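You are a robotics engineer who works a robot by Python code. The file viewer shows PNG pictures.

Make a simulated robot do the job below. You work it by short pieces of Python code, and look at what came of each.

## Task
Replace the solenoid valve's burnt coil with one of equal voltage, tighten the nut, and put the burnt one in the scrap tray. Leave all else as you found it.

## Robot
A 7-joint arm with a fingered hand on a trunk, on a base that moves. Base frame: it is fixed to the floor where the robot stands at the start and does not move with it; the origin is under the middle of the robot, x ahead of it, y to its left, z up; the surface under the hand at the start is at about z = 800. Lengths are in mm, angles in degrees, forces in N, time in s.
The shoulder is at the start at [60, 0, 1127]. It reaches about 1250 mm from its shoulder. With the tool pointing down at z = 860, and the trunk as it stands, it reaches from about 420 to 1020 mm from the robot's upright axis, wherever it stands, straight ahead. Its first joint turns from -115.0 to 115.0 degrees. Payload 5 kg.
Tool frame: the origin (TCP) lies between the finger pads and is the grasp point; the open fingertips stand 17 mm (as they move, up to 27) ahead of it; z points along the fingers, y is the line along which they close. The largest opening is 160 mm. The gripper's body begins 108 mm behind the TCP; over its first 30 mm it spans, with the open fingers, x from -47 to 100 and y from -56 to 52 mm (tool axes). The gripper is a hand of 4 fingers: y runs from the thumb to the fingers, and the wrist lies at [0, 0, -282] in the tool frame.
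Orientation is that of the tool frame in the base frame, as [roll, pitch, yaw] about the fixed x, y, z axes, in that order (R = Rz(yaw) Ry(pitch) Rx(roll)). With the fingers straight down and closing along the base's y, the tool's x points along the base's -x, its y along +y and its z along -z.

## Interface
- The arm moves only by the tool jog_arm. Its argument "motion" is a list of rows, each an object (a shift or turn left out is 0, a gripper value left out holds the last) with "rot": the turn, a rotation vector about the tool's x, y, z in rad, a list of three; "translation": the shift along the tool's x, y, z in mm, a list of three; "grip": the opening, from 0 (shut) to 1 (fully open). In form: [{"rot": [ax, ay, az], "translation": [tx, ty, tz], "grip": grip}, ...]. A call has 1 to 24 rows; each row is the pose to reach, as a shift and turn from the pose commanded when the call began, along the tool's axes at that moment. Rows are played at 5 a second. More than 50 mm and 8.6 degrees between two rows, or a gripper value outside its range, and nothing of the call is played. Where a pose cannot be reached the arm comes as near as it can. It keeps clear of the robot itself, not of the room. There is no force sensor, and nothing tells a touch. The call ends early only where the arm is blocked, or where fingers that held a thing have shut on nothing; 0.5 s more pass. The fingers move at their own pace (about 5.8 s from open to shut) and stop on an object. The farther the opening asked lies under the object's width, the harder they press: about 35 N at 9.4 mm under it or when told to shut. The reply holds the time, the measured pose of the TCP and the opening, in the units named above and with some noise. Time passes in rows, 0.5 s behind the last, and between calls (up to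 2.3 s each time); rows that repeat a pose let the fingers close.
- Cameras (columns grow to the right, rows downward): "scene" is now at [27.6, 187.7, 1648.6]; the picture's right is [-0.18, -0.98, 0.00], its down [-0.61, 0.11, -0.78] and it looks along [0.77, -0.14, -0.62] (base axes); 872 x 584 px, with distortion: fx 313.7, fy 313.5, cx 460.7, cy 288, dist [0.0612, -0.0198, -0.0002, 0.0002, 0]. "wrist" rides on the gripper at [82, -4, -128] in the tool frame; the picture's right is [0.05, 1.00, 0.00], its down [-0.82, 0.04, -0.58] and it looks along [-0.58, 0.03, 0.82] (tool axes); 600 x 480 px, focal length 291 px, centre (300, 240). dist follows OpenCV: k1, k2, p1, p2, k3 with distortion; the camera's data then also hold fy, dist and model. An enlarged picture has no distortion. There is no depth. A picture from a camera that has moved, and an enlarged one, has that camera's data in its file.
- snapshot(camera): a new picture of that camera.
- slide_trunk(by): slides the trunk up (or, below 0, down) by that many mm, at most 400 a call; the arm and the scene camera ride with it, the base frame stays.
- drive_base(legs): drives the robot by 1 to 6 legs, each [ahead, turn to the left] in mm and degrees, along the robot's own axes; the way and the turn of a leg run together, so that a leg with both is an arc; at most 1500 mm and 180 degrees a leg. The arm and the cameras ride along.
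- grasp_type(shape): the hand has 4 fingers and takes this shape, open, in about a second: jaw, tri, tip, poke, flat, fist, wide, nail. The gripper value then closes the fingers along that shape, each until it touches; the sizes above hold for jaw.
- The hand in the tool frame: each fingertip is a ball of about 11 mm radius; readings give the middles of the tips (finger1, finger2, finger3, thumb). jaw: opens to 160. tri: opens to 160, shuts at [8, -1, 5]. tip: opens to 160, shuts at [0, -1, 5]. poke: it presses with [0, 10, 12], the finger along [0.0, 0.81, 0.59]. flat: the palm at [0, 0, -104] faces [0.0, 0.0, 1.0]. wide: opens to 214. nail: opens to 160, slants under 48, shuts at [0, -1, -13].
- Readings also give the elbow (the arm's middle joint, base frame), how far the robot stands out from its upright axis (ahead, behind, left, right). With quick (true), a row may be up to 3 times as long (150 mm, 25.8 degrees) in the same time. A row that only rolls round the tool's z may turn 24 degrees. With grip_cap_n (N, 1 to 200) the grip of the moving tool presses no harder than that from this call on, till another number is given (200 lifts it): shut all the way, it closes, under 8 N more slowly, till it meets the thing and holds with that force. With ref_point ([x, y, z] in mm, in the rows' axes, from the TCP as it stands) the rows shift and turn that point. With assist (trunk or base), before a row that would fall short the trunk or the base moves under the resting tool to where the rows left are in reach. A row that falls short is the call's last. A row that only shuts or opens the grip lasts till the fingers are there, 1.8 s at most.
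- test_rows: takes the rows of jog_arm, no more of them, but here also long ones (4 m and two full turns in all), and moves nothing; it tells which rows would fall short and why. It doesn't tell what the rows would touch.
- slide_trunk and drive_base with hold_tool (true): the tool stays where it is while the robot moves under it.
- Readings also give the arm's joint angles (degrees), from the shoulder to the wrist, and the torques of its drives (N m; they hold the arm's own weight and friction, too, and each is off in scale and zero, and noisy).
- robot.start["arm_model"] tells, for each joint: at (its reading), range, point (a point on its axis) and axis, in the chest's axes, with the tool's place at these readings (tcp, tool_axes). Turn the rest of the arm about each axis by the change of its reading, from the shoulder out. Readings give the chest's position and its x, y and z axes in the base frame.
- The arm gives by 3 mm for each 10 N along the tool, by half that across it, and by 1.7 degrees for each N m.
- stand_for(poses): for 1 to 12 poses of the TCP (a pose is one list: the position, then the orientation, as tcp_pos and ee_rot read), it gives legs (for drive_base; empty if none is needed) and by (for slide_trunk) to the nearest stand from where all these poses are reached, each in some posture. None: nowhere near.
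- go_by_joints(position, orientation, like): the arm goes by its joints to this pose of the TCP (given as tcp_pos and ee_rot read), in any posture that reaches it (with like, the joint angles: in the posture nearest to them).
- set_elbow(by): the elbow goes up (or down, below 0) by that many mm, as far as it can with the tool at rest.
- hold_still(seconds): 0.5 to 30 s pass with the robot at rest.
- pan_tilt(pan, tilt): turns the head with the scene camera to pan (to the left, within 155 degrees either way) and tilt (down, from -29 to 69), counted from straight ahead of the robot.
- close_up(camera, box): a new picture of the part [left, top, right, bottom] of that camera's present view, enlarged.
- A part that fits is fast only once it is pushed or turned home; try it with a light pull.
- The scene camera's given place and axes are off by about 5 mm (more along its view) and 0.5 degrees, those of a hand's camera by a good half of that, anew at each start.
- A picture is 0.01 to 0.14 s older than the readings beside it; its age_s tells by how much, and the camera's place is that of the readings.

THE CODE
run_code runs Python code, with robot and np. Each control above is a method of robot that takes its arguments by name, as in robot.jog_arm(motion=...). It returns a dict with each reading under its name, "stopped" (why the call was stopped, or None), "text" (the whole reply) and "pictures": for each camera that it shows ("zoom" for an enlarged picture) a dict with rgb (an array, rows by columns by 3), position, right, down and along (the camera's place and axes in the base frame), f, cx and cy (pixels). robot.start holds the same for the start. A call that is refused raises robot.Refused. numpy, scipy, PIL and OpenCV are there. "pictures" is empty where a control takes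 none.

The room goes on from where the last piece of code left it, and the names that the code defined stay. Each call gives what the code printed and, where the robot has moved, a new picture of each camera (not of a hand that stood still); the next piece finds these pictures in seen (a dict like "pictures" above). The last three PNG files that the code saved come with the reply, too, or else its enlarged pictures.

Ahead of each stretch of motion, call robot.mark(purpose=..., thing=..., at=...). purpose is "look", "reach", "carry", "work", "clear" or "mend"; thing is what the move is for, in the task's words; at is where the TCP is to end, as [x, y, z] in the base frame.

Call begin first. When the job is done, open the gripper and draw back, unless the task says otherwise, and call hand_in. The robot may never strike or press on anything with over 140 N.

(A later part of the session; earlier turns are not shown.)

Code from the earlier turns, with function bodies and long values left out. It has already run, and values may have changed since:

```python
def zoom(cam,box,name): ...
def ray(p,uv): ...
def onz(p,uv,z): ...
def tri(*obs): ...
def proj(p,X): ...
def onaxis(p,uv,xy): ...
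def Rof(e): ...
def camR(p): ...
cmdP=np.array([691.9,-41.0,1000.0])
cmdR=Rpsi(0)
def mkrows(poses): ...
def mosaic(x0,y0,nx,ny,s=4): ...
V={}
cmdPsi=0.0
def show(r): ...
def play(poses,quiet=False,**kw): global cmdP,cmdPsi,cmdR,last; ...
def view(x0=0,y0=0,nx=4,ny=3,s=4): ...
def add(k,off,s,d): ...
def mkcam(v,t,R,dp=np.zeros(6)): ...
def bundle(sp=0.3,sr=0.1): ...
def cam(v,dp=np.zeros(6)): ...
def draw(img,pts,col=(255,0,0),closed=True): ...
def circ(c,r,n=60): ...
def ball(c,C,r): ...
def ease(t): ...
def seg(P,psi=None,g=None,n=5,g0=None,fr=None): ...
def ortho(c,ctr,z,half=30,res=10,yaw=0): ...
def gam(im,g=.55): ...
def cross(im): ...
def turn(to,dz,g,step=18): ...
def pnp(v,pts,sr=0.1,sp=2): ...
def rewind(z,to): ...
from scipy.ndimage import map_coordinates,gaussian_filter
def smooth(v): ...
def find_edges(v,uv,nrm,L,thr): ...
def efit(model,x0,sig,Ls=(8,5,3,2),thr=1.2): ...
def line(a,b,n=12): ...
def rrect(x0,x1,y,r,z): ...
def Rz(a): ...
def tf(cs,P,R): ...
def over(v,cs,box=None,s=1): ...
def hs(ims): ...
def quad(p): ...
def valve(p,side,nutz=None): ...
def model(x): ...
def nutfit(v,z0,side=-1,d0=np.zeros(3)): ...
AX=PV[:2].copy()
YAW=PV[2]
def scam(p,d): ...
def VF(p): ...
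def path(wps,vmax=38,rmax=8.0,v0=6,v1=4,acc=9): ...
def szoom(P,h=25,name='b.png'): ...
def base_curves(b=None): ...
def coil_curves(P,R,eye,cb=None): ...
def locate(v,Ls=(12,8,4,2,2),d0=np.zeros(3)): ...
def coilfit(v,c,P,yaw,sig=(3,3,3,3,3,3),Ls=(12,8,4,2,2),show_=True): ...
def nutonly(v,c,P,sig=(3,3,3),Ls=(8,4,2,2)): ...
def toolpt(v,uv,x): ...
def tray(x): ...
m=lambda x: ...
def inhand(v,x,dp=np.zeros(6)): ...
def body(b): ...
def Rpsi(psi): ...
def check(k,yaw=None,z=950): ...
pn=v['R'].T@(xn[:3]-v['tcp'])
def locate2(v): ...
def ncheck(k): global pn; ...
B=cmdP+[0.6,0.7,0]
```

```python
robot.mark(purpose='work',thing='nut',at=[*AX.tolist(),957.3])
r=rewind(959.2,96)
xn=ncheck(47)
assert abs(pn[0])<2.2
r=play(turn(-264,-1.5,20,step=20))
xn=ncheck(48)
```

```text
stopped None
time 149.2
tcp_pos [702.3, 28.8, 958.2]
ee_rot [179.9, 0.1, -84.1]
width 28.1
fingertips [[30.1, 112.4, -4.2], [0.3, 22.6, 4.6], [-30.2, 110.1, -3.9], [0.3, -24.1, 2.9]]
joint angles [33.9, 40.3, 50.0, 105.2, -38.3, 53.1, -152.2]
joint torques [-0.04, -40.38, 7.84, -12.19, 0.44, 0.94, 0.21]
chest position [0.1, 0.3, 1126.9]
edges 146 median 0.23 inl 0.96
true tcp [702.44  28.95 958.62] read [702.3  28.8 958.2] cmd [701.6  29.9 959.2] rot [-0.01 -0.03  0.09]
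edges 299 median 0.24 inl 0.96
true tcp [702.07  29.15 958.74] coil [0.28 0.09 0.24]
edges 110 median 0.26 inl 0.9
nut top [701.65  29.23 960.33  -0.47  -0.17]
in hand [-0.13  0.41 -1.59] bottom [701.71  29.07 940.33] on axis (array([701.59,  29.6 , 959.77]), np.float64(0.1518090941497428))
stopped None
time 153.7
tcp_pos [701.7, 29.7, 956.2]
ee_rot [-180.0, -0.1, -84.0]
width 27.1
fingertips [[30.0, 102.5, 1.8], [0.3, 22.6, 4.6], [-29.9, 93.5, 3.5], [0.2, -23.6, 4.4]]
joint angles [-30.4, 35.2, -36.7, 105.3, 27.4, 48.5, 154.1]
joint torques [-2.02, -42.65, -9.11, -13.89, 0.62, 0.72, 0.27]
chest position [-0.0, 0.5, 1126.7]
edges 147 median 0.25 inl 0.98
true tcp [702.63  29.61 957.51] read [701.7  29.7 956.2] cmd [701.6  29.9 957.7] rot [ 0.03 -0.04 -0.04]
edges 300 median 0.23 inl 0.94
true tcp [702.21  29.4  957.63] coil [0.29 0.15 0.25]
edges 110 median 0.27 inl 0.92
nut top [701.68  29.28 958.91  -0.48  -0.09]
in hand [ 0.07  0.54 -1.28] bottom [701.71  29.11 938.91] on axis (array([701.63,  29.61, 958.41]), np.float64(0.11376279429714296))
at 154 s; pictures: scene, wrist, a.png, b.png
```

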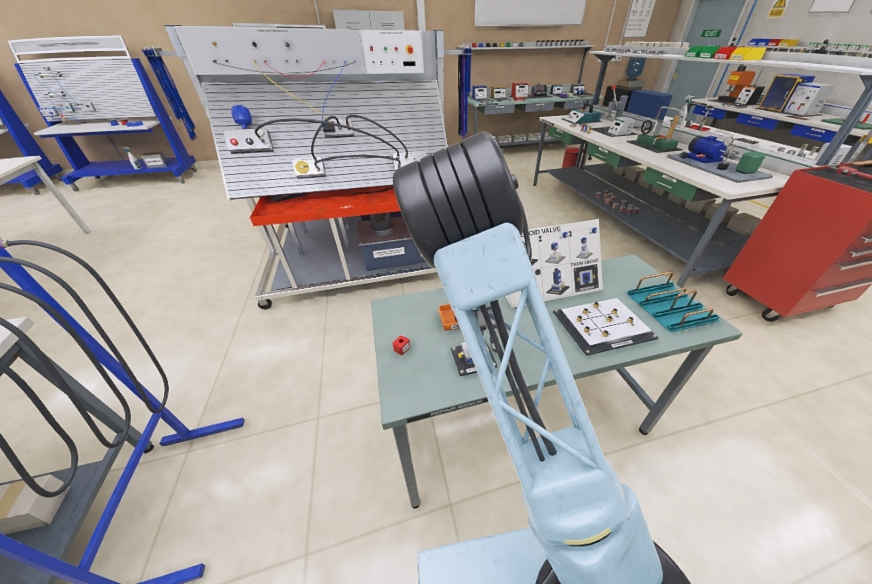

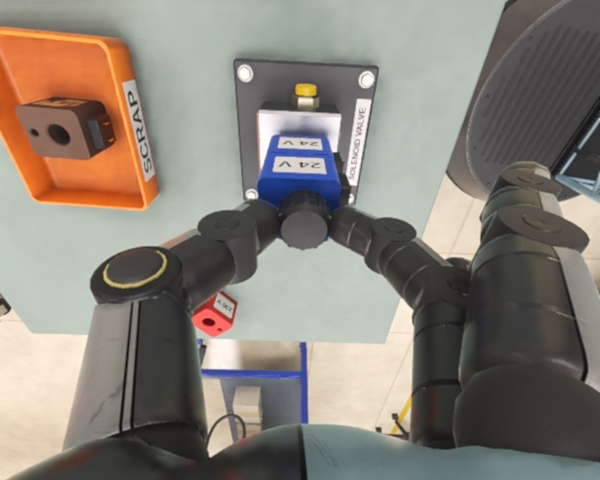

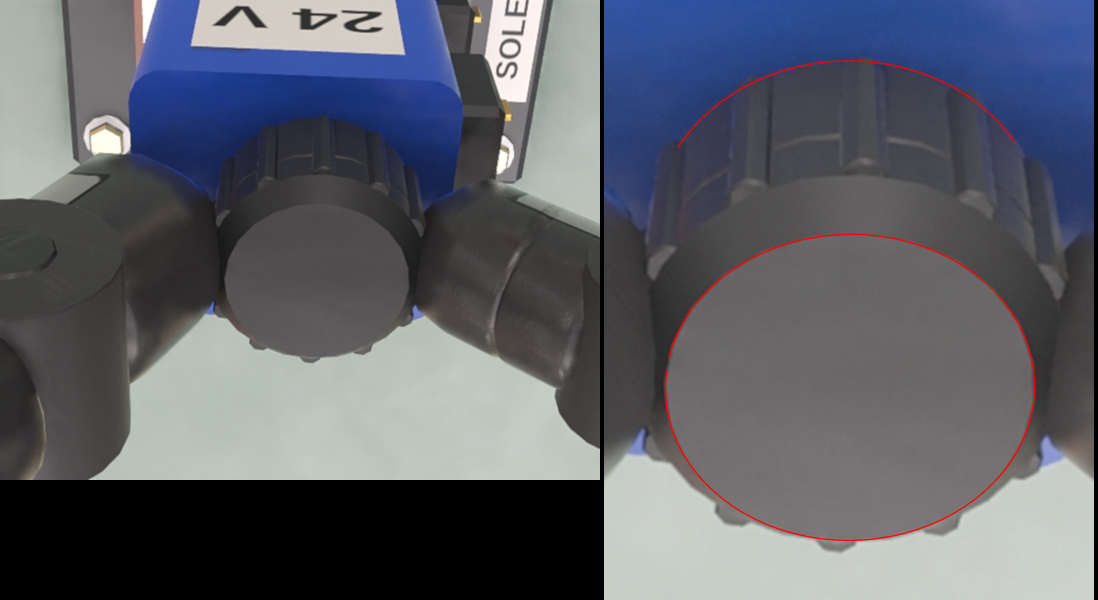

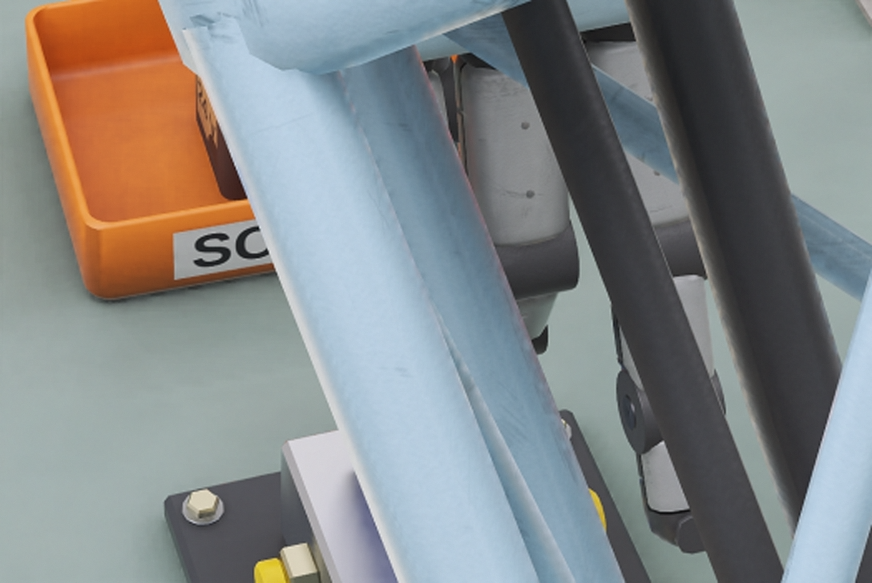

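```python
def ribphase(k,x):
    w=V[k,'n'];c=cam(w,V[k]['dp']);e=c['position']-x[:3];a0=np.arctan2(e[1],e[0])+np.pi
    t=a0+np.radians(np.linspace(-45,45,361)[:-1]);val=0
    for rr in (14.3,14.5,14.7):
        uv=proj(c,x[:3]+np.c_[rr*np.cos(t),rr*np.sin(t),np.full(len(t),-2.6)])-.5
        val=val+map_coordinates(w['rgb'][...,2].astype(float),[uv[:,1],uv[:,0]],order=1)
    ph=np.degrees(np.angle(np.sum(-(val-val.mean())*np.exp(12j*t))))/12
    print('rib phase: world',round((ph-YAW+15)%30-15,1),'in hand',round((ph-cmdPsi+15)%30-15,1))
ribphase(48,xn)
robot.mark(purpose='work',thing='nut',at=[*AX.tolist(),956])
r=rewind(957.5,96)
xn=ncheck(49);ribphase(49,xn)
assert abs(pn[0])<1.8
r=play(turn(-84,-0.8,20,step=18))
xn=ncheck(50);ribphase(50,xn)
```

```text
rib phase: world -0.8 in hand -0.9
stopped None
time 160.5
tcp_pos [701.3, 29.1, 956.3]
ee_rot [179.9, -0.1, -84.1]
width 28.1
fingertips [[29.9, 106.5, 0.7], [-0.1, 21.3, 5.7], [-30.0, 107.1, -1.1], [0.1, -25.2, 3.0]]
joint angles [34.1, 40.7, 50.4, 105.2, -38.8, 53.3, -151.8]
joint torques [-1.74, -41.53, 7.4, -13.48, 0.12, 0.28, 0.25]
chest position [-0.2, 0.3, 1127.0]
edges 147 median 0.24 inl 0.97
true tcp [701.69  29.14 957.03] read [701.3  29.1 956.3] cmd [701.6  29.9 957.5] rot [ 0.03 -0.03  0.09]
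edges 301 median 0.24 inl 0.96
true tcp [701.5   28.98 957.08] coil [0.21 0.13 0.26]
edges 108 median 0.25 inl 0.89
nut top [701.57  29.27 958.85  -0.48  -0.09]
in hand [-0.28 -0.09 -1.77] bottom [701.6   29.11 938.85] on axis (array([701.51,  29.59, 958.36]), np.float64(0.2264541998911184))
rib phase: world -0.7 in hand -0.9
stopped None
time 163.2
tcp_pos [700.9, 31.3, 956.7]
ee_rot [-179.9, -0.1, 96.0]
width 27.3
fingertips [[30.5, 95.6, 3.9], [-0.3, 21.4, 5.9], [-30.5, 94.7, 5.1], [0.1, -25.2, 3.0]]
joint angles [2.6, 30.5, 6.8, 105.2, -4.7, 44.7, 0.7]
joint torques [-1.56, -43.03, -0.62, -13.16, 0.45, 0.34, 0.13]
chest position [-0.0, 0.4, 1127.0]
edges 149 median 0.24 inl 0.95
true tcp [702.33  30.39 956.25] read [700.9  31.3 956.7] cmd [701.6  29.9 956.7] rot [ 0.01 -0.02 -0.12]
edges 290 median 0.24 inl 0.94
true tcp [702.28  30.24 956.31] coil [0.12 0.12 0.1 ]
edges 103 median 0.25 inl 0.93
nut top [701.39  29.86 957.95   0.5   -0.06]
in hand [-0.27 -0.93 -1.64] bottom [701.41  30.04 937.95] on axis (array([701.43,  29.58, 957.52]), np.float64(0.3114267959608433))
rib phase: world -0.4 in hand -0.5
at 163 s; pictures: scene, wrist, a.png, b.png
```

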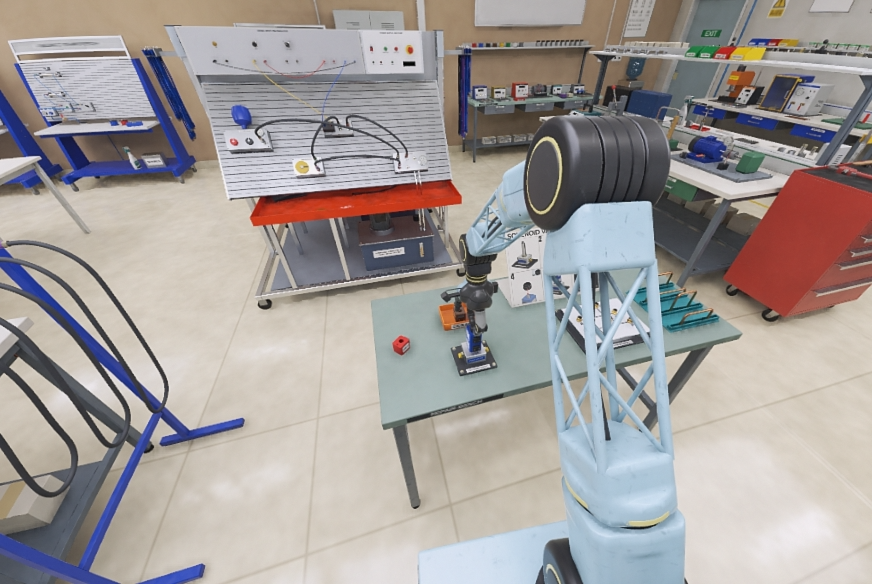

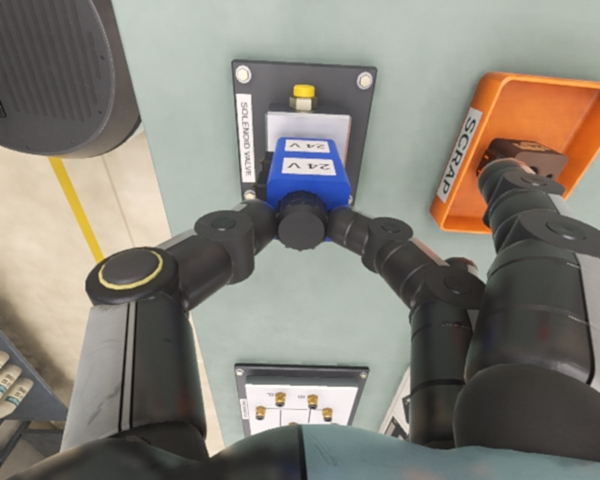

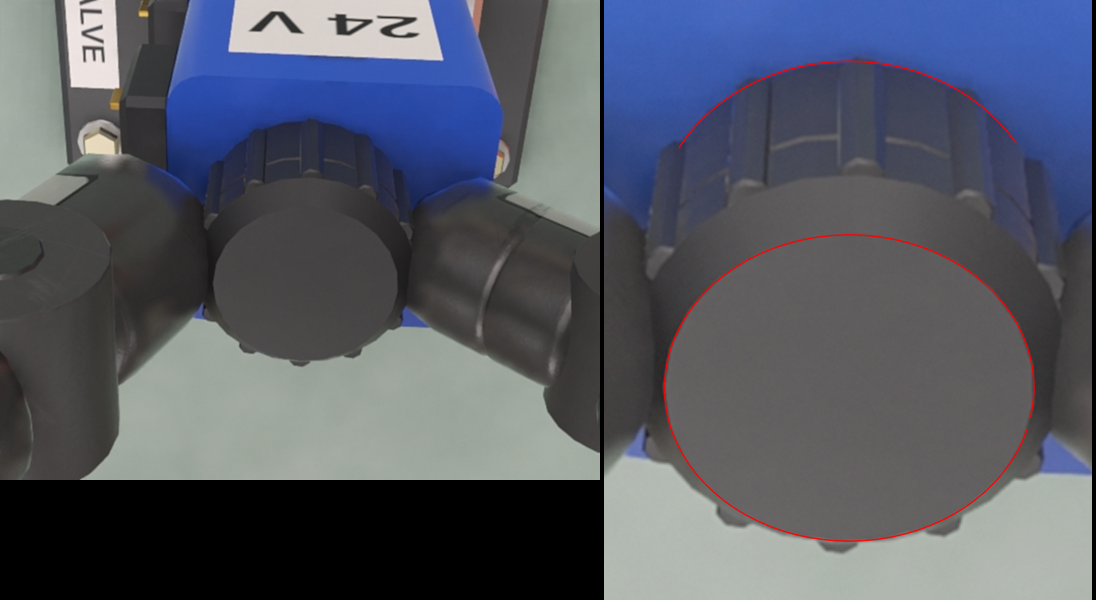

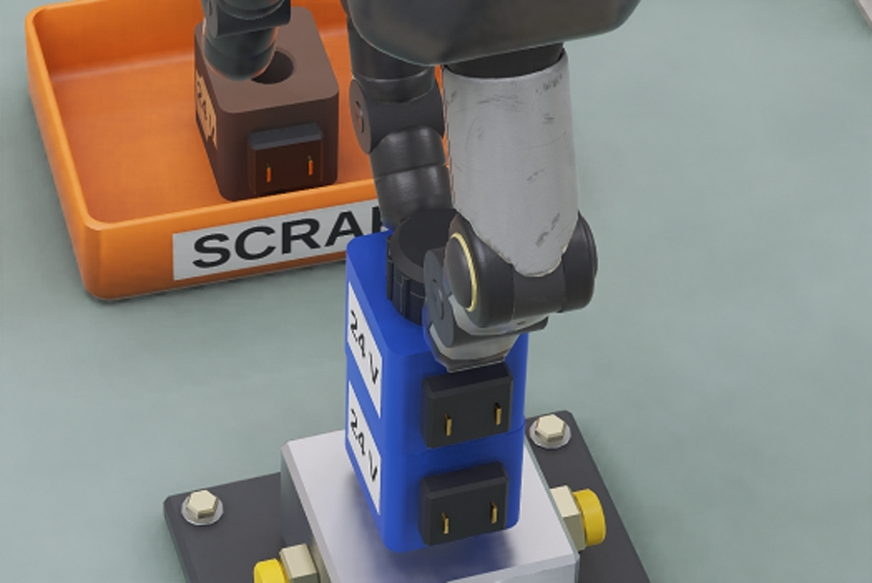

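```python
def tighten(k,deg=20,**kw):
    n=int(np.ceil(deg/6))
    r=play([(cmdP,cmdPsi-deg*(i+1)/n,20) for i in range(n)],**kw)
    x=ncheck(k);ribphase(k,x);return x
xn=tighten(51,grip_cap_n=20)
```

```text
stopped None
time 164.4
tcp_pos [700.7, 31.0, 956.7]
ee_rot [-179.9, -0.2, 75.9]
width 27.3
fingertips [[30.0, 94.3, 5.2], [-0.1, 21.5, 5.9], [-30.5, 94.7, 5.1], [0.1, -25.2, 3.0]]
joint angles [-1.2, 30.2, 1.9, 105.3, -1.1, 44.4, 17.7]
joint torques [-1.51, -44.49, -1.27, -12.5, 0.52, 1.27, 0.16]
chest position [0.2, 0.4, 1126.9]
edges 128 median 0.24 inl 0.95
true tcp [702.31  29.88 956.33] read [700.7  31.  956.7] cmd [701.6  29.9 956.7] rot [ 0.01 -0.    0.15]
edges 296 median 0.22 inl 0.95
true tcp [702.23  30.   956.58] coil [ 0.16  0.09 -0.32]
edges 106 median 0.26 inl 0.92
nut top [701.59  29.93 958.12   0.48  -0.24]
in hand [-0.22 -0.6  -1.54] bottom [701.67  30.09 938.12] on axis (array([701.54,  29.67, 957.72]), np.float64(0.19996722091830868))
rib phase: world 9.9 in hand -0.3
at 164 s; pictures: scene, wrist, a.png, b.png
```

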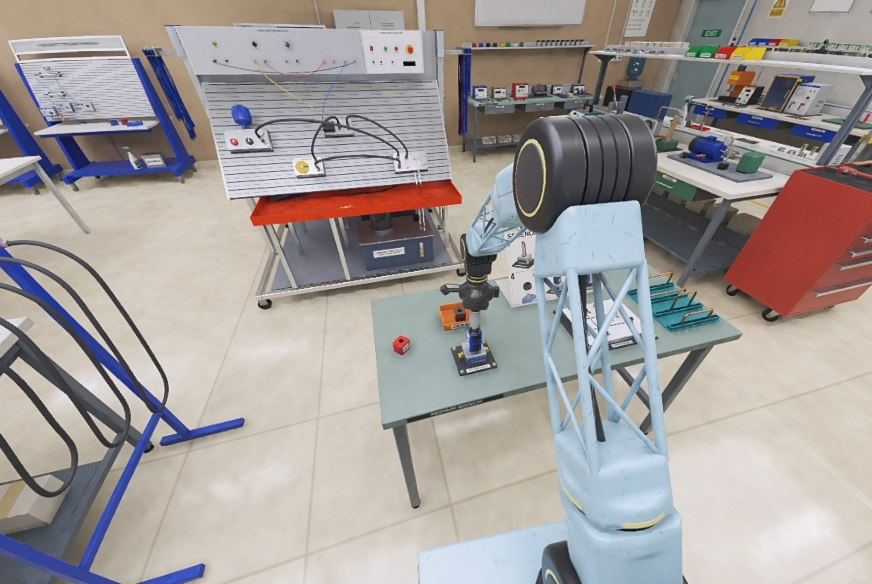

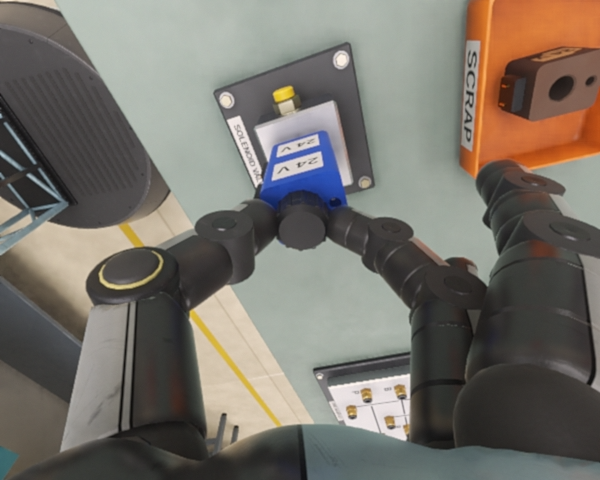

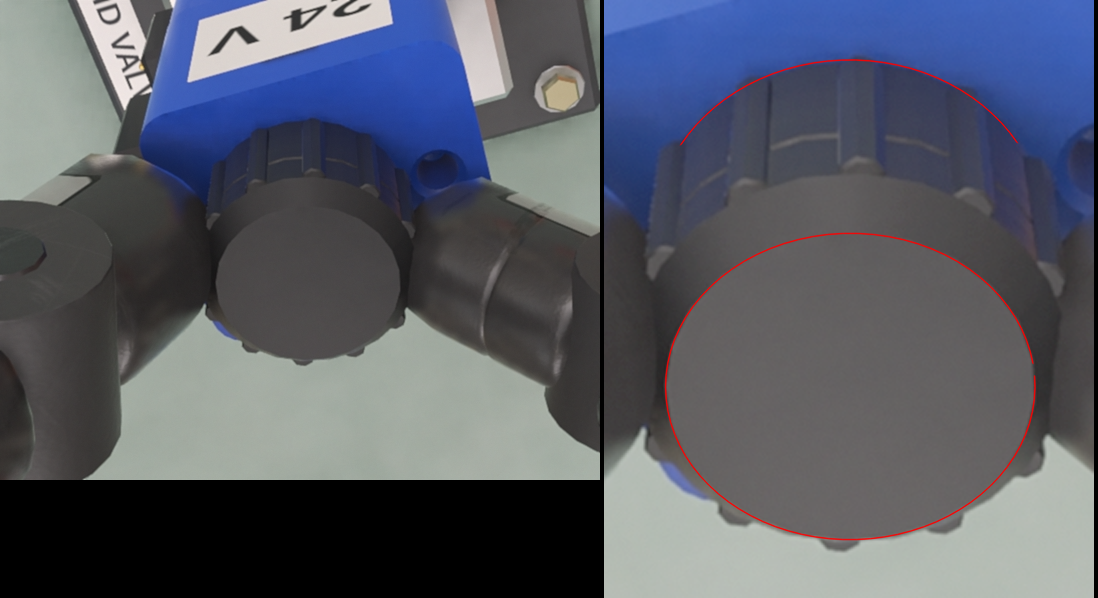

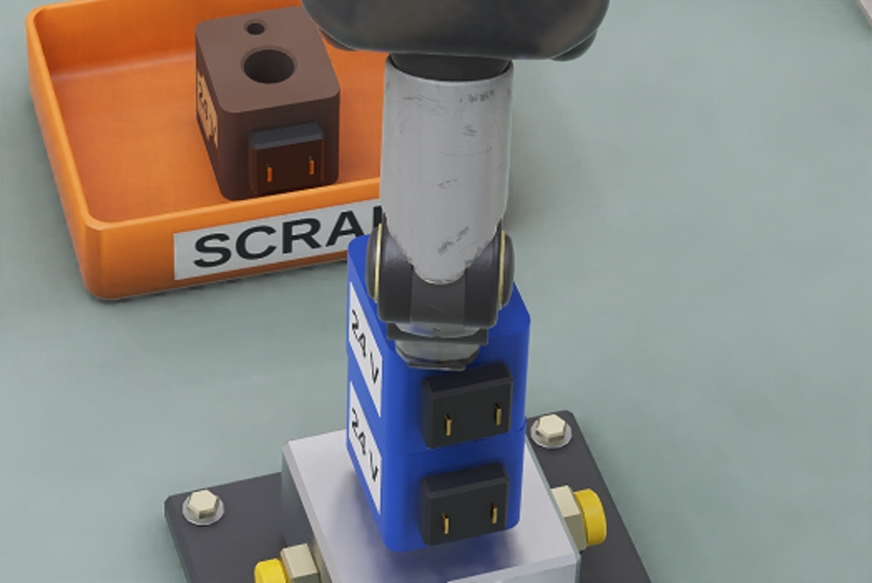

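```python
xn=tighten(52,22)
```

```text
stopped None
time 165.5
tcp_pos [700.9, 30.9, 956.6]
ee_rot [-179.9, -0.2, 54.3]
width 27.3
fingertips [[30.0, 94.3, 5.2], [-0.2, 21.8, 4.7], [-30.5, 94.7, 5.1], [0.1, -25.2, 3.0]]
joint angles [-5.3, 30.3, -3.4, 105.4, 2.7, 44.3, 36.1]
joint torques [-2.51, -43.49, -1.86, -13.71, 0.79, 0.54, 0.36]
chest position [-0.0, 0.3, 1127.0]
edges 117 median 0.24 inl 0.97
true tcp [702.56  29.74 956.26] read [700.9  30.9 956.6] cmd [701.6  29.9 956.7] rot [ 0.   -0.02  0.01]
edges 271 median 0.24 inl 0.97
true tcp [702.36  29.56 956.2 ] coil [ 0.13  0.11 -0.65]
edges 107 median 0.25 inl 0.98
nut top [701.61  29.64 957.58   0.55  -0.38]
in hand [-0.37 -0.66 -1.37] bottom [701.74  29.83 937.58] on axis (array([701.64,  29.69, 957.67]), np.float64(0.11525909837404646))
rib phase: world -11.0 in hand 0.9
at 166 s; pictures: scene, wrist, a.png, b.png
```

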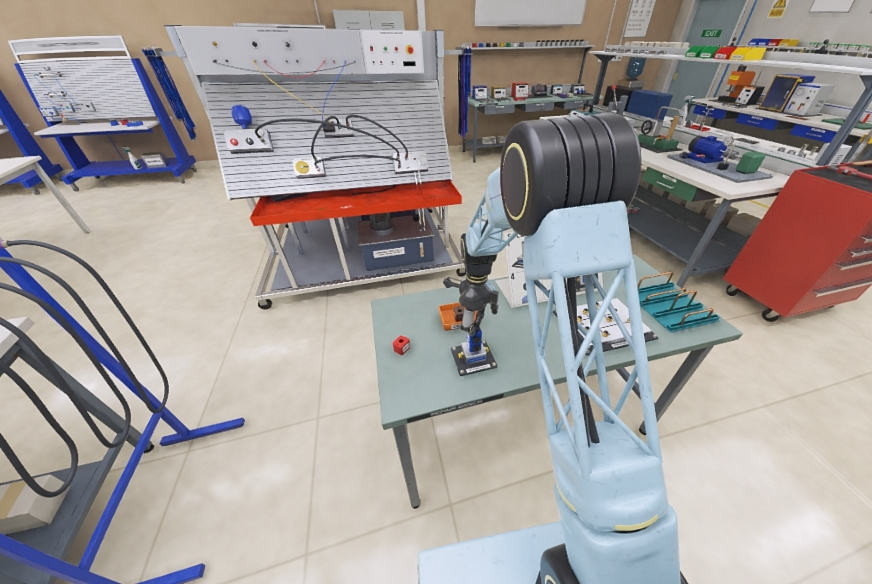

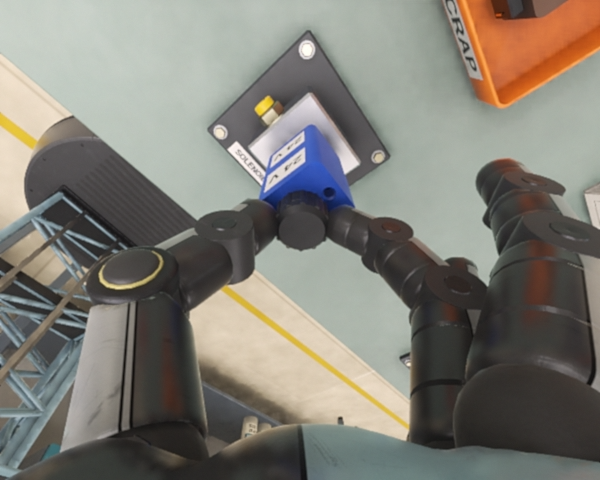

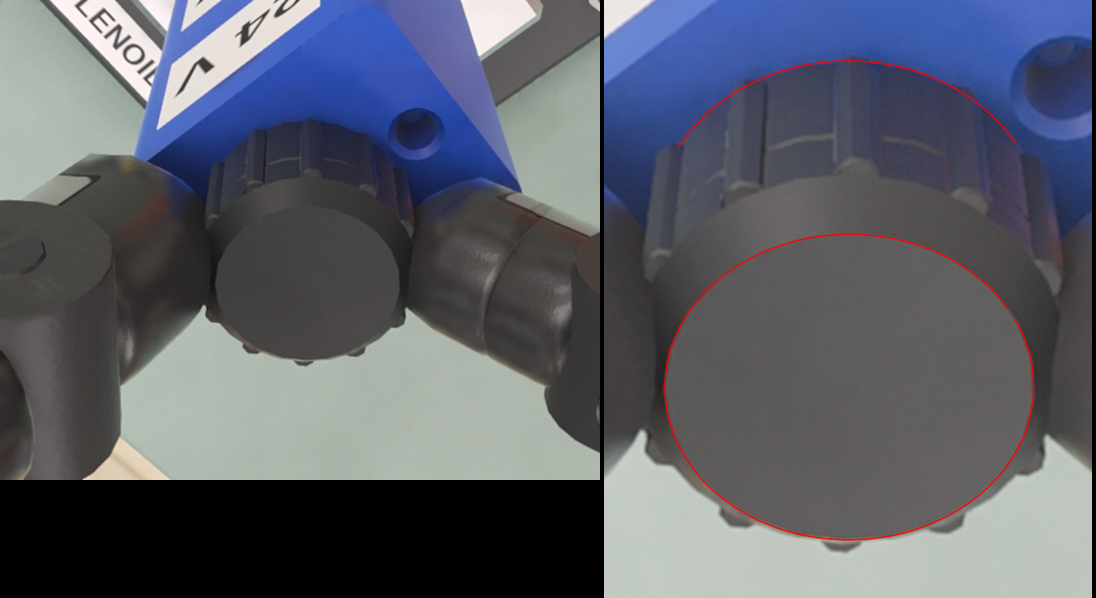

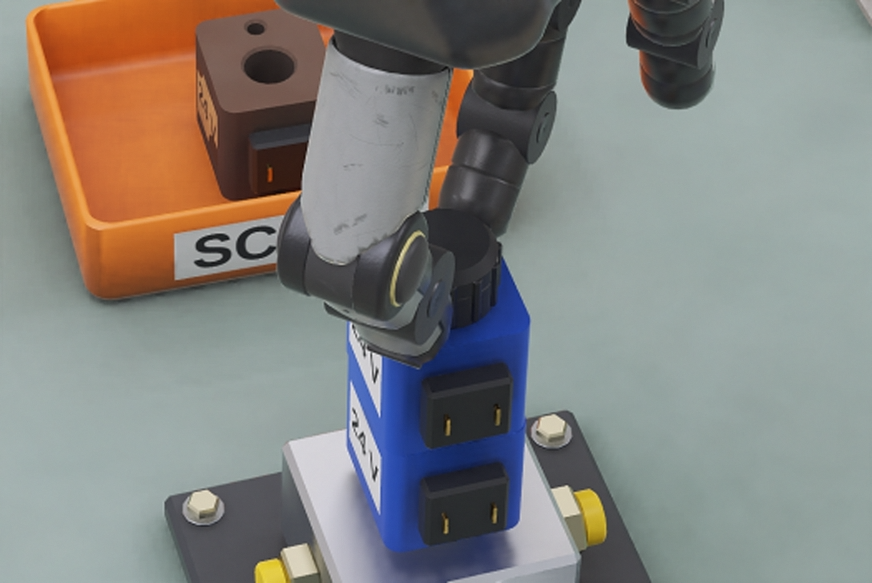

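```python
xn=tighten(53,15)
```

```text
stopped None
time 166.5
tcp_pos [701.1, 30.7, 955.8]
ee_rot [-179.8, -0.2, 39.3]
width 27.3
fingertips [[30.0, 94.3, 5.2], [0.0, 21.7, 5.9], [-30.5, 94.7, 5.1], [0.1, -25.2, 3.0]]
joint angles [-8.1, 30.3, -7.1, 105.5, 5.4, 44.3, 48.9]
joint torques [-1.85, -43.1, -3.03, -12.74, 0.61, 1.19, 0.42]
chest position [0.2, 0.3, 1127.0]
edges 116 median 0.24 inl 0.98
true tcp [702.61  29.47 956.18] read [701.1  30.7 955.8] cmd [701.6  29.9 956.7] rot [-0.01 -0.04  0.07]
edges 279 median 0.24 inl 0.97
true tcp [702.27  29.56 956.18] coil [ 0.17  0.21 -0.82]
edges 107 median 0.22 inl 0.95
nut top [701.64  29.71 957.55   0.39  -0.56]
in hand [-0.39 -0.53 -1.37] bottom [701.83  29.85 937.56] on axis (array([701.65,  29.73, 957.58]), np.float64(0.12936672024082693))
rib phase: world 5.4 in hand 2.3
at 166 s; pictures: scene, wrist, a.png, b.png
```

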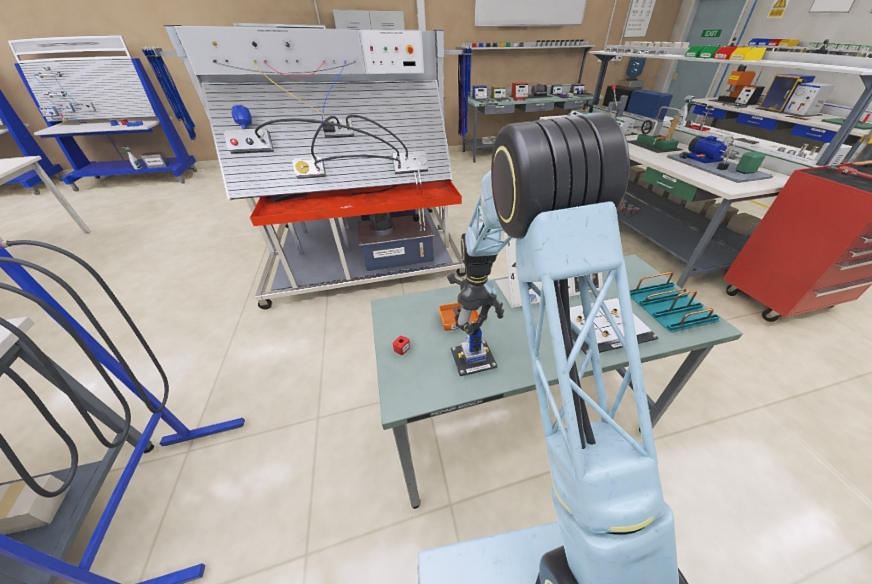

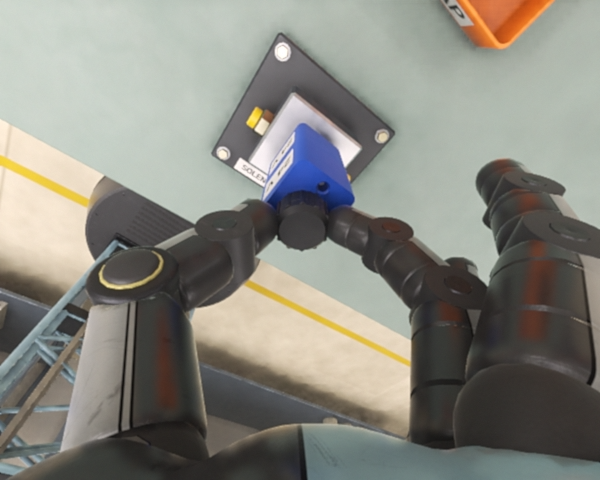

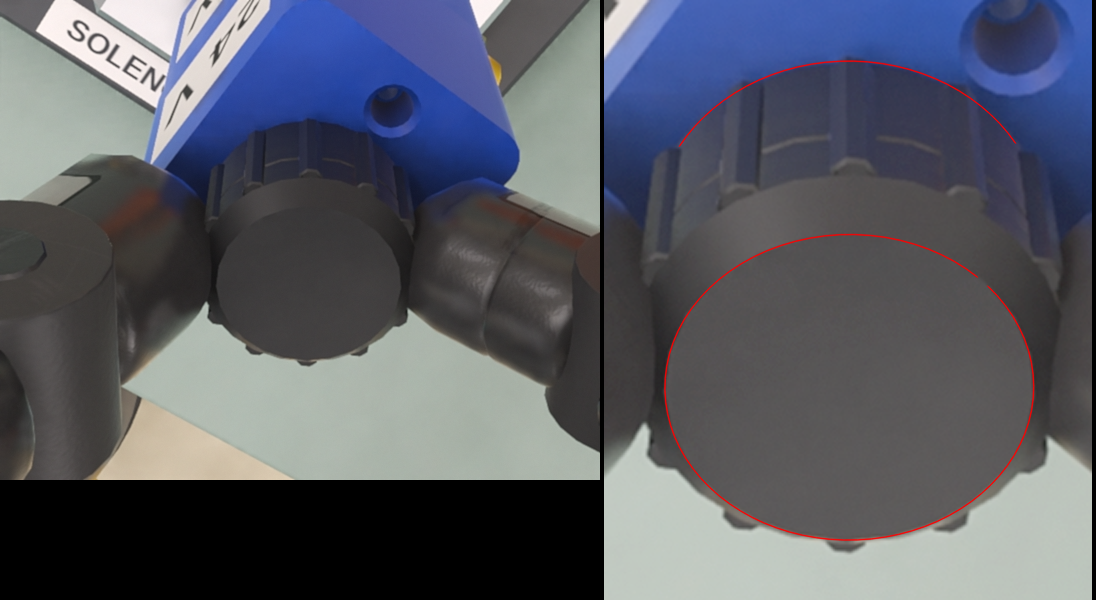

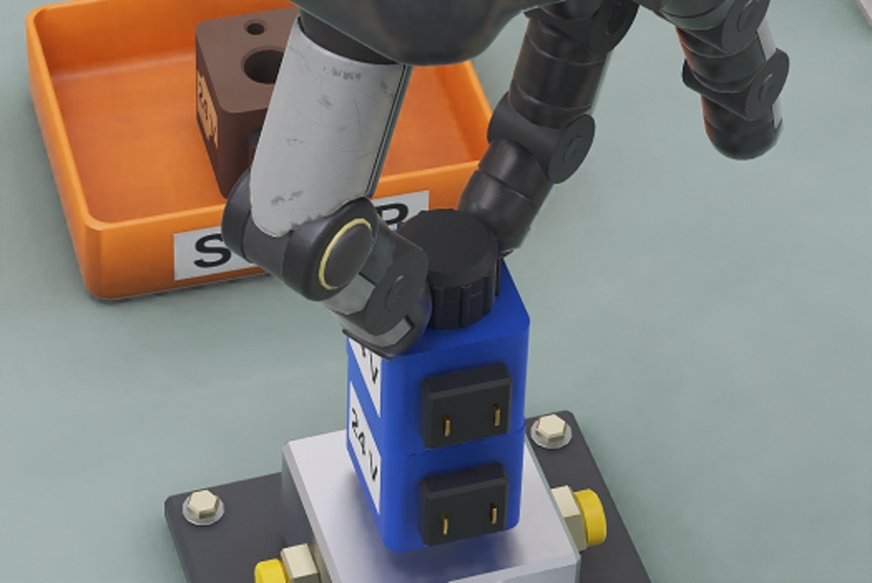

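```python
xn=tighten(54,15)
```

```text
stopped None
time 167.5
tcp_pos [702.5, 30.3, 956.5]
ee_rot [-179.9, -0.3, 24.2]
width 27.3
fingertips [[30.0, 94.3, 5.2], [0.0, 21.7, 5.9], [-30.5, 94.7, 5.1], [0.1, -25.2, 3.0]]
joint angles [-11.0, 30.6, -10.8, 105.4, 8.1, 44.5, 61.7]
joint torques [-1.6, -43.57, -2.23, -13.14, 0.87, 1.52, 0.46]
chest position [0.2, 0.2, 1127.0]
edges 119 median 0.24 inl 0.94
true tcp [703.24  30.13 956.27] read [702.5  30.3 956.5] cmd [701.6  29.9 956.7] rot [ 0.01 -0.01 -0.03]
edges 249 median 0.25 inl 0.92
true tcp [703.    29.83 956.32] coil [ 0.05  0.13 -0.91]
edges 107 median 0.28 inl 0.94
nut top [701.58  29.63 957.68   0.41  -0.62]
in hand [-1.38 -0.41 -1.37] bottom [701.79  29.77 937.69] on axis (array([701.7,  29.7, 957.9]), np.float64(0.07251975157927062))
rib phase: world -5.1 in hand 6.8
at 168 s; pictures: scene, wrist, a.png, b.png
```

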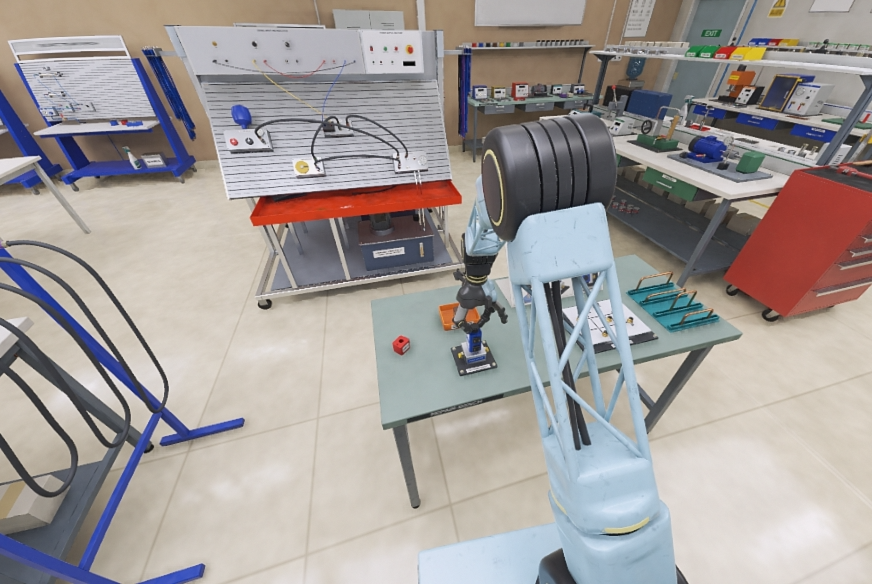

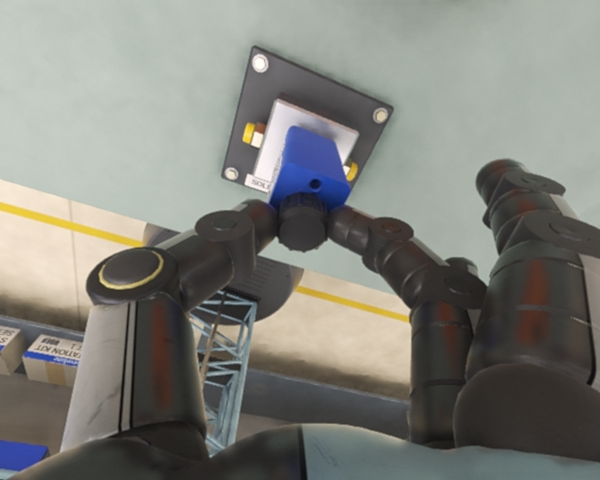

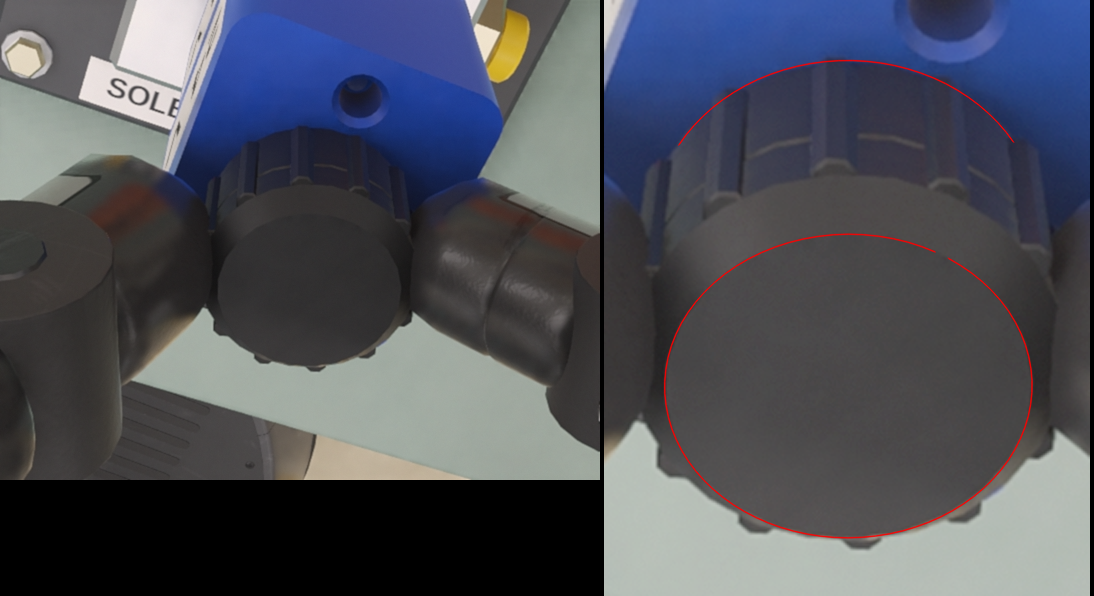

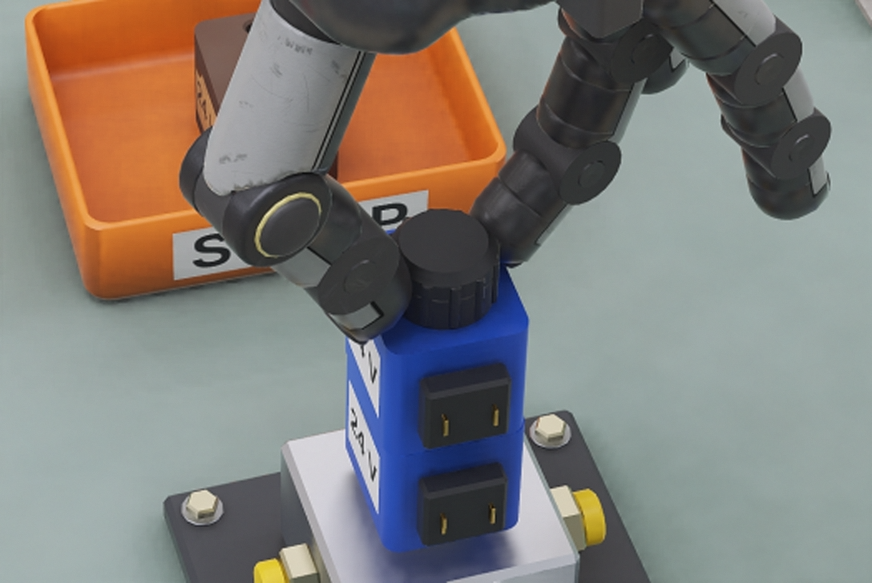

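```python
def tighten(k,deg,g,pre=None,**kw):
    n=int(np.ceil(deg/5));P=cmdP if pre is None else cmdP+cmdR@np.array(pre,float)
    rows=([(cmdP,cmdPsi,g)] if kw else [])+[(P,cmdPsi-deg*(i+1)/n,g) for i in range(n)]
    r=play(rows,**kw)
    x=ncheck(k);ribphase(k,x);return x
xn=tighten(55,14,16,pre=[-0.6,0,0],grip_cap_n=32)
```

```text
stopped None
time 168.9
tcp_pos [702.0, 30.1, 956.2]
ee_rot [-179.8, -0.1, 10.3]
width 26.7
fingertips [[30.4, 93.5, 4.5], [0.0, 22.4, 5.2], [-30.5, 94.7, 5.1], [0.3, -24.1, 2.4]]
joint angles [-12.4, 30.8, -12.7, 105.4, 9.5, 44.7, 74.4]
joint torques [-1.12, -43.38, -4.36, -12.1, 0.74, 1.89, 0.69]
chest position [0.1, 0.3, 1126.5]
edges 136 median 0.25 inl 1.0
true tcp [702.74  29.82 955.85] read [702.   30.1 956.2] cmd [701.05  29.66 956.7 ] rot [0.03 0.01 0.12]
edges 251 median 0.25 inl 0.98
true tcp [702.72  29.64 955.97] coil [ 0.09  0.21 -1.33]
edges 101 median 0.34 inl 0.84
nut top [701.8   29.67 958.02   0.16  -0.51]
in hand [-0.89 -0.2  -2.06] bottom [701.98  29.72 938.02] on axis (array([701.73,  29.65, 957.92]), np.float64(0.01913838954031659))
rib phase: world -10.6 in hand -14.7
at 169 s; pictures: scene, wrist, a.png, b.png
```

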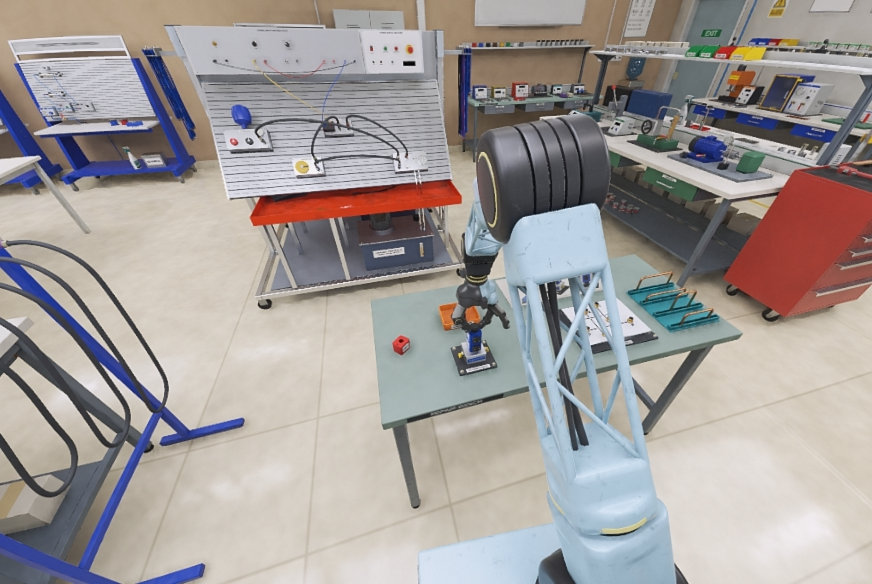

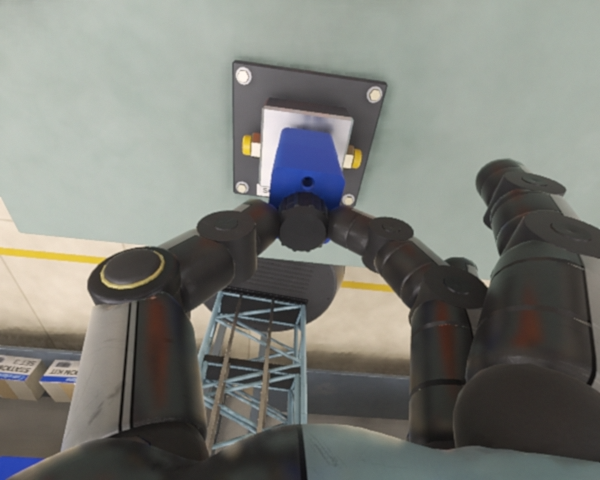

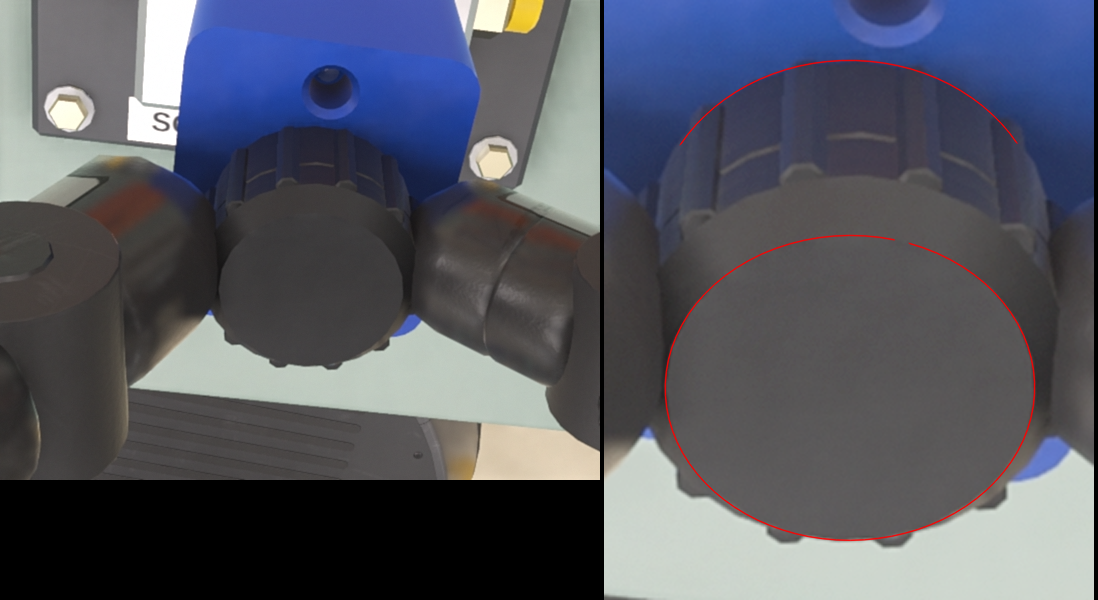

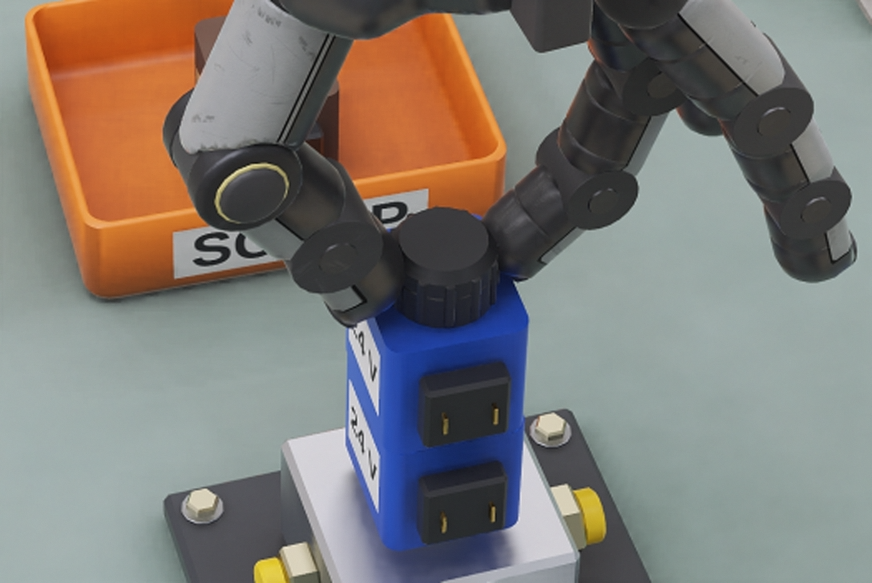

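```python
xn=tighten(56,7,16)
```

```text
stopped None
time 169.6
tcp_pos [702.0, 30.0, 956.2]
ee_rot [-179.7, -0.3, 3.7]
width 26.6
fingertips [[30.4, 93.5, 4.5], [0.0, 22.4, 5.2], [-30.5, 94.7, 5.1], [0.3, -24.1, 2.4]]
joint angles [-13.6, 30.9, -14.3, 105.5, 10.8, 44.7, 80.0]
joint torques [-1.08, -43.05, -5.33, -12.65, 0.94, 1.28, 0.63]
chest position [0.1, 0.3, 1126.5]
edges 146 median 0.24 inl 0.99
true tcp [702.69  29.6  955.91] read [702.   30.  956.2] cmd [701.05  29.66 956.7 ] rot [0.02 0.02 0.14]
edges 259 median 0.24 inl 0.98
true tcp [702.68  29.43 956.07] coil [ 0.12  0.1  -1.41]
edges 109 median 0.26 inl 0.87
nut top [701.95  29.57 958.21   0.01  -0.41]
in hand [-0.71 -0.19 -2.15] bottom [702.09  29.57 938.21] on axis (array([701.75,  29.54, 957.91]), np.float64(0.08938958543373662))
rib phase: world -14.8 in hand -11.9
at 170 s; pictures: scene, wrist, a.png, b.png
```

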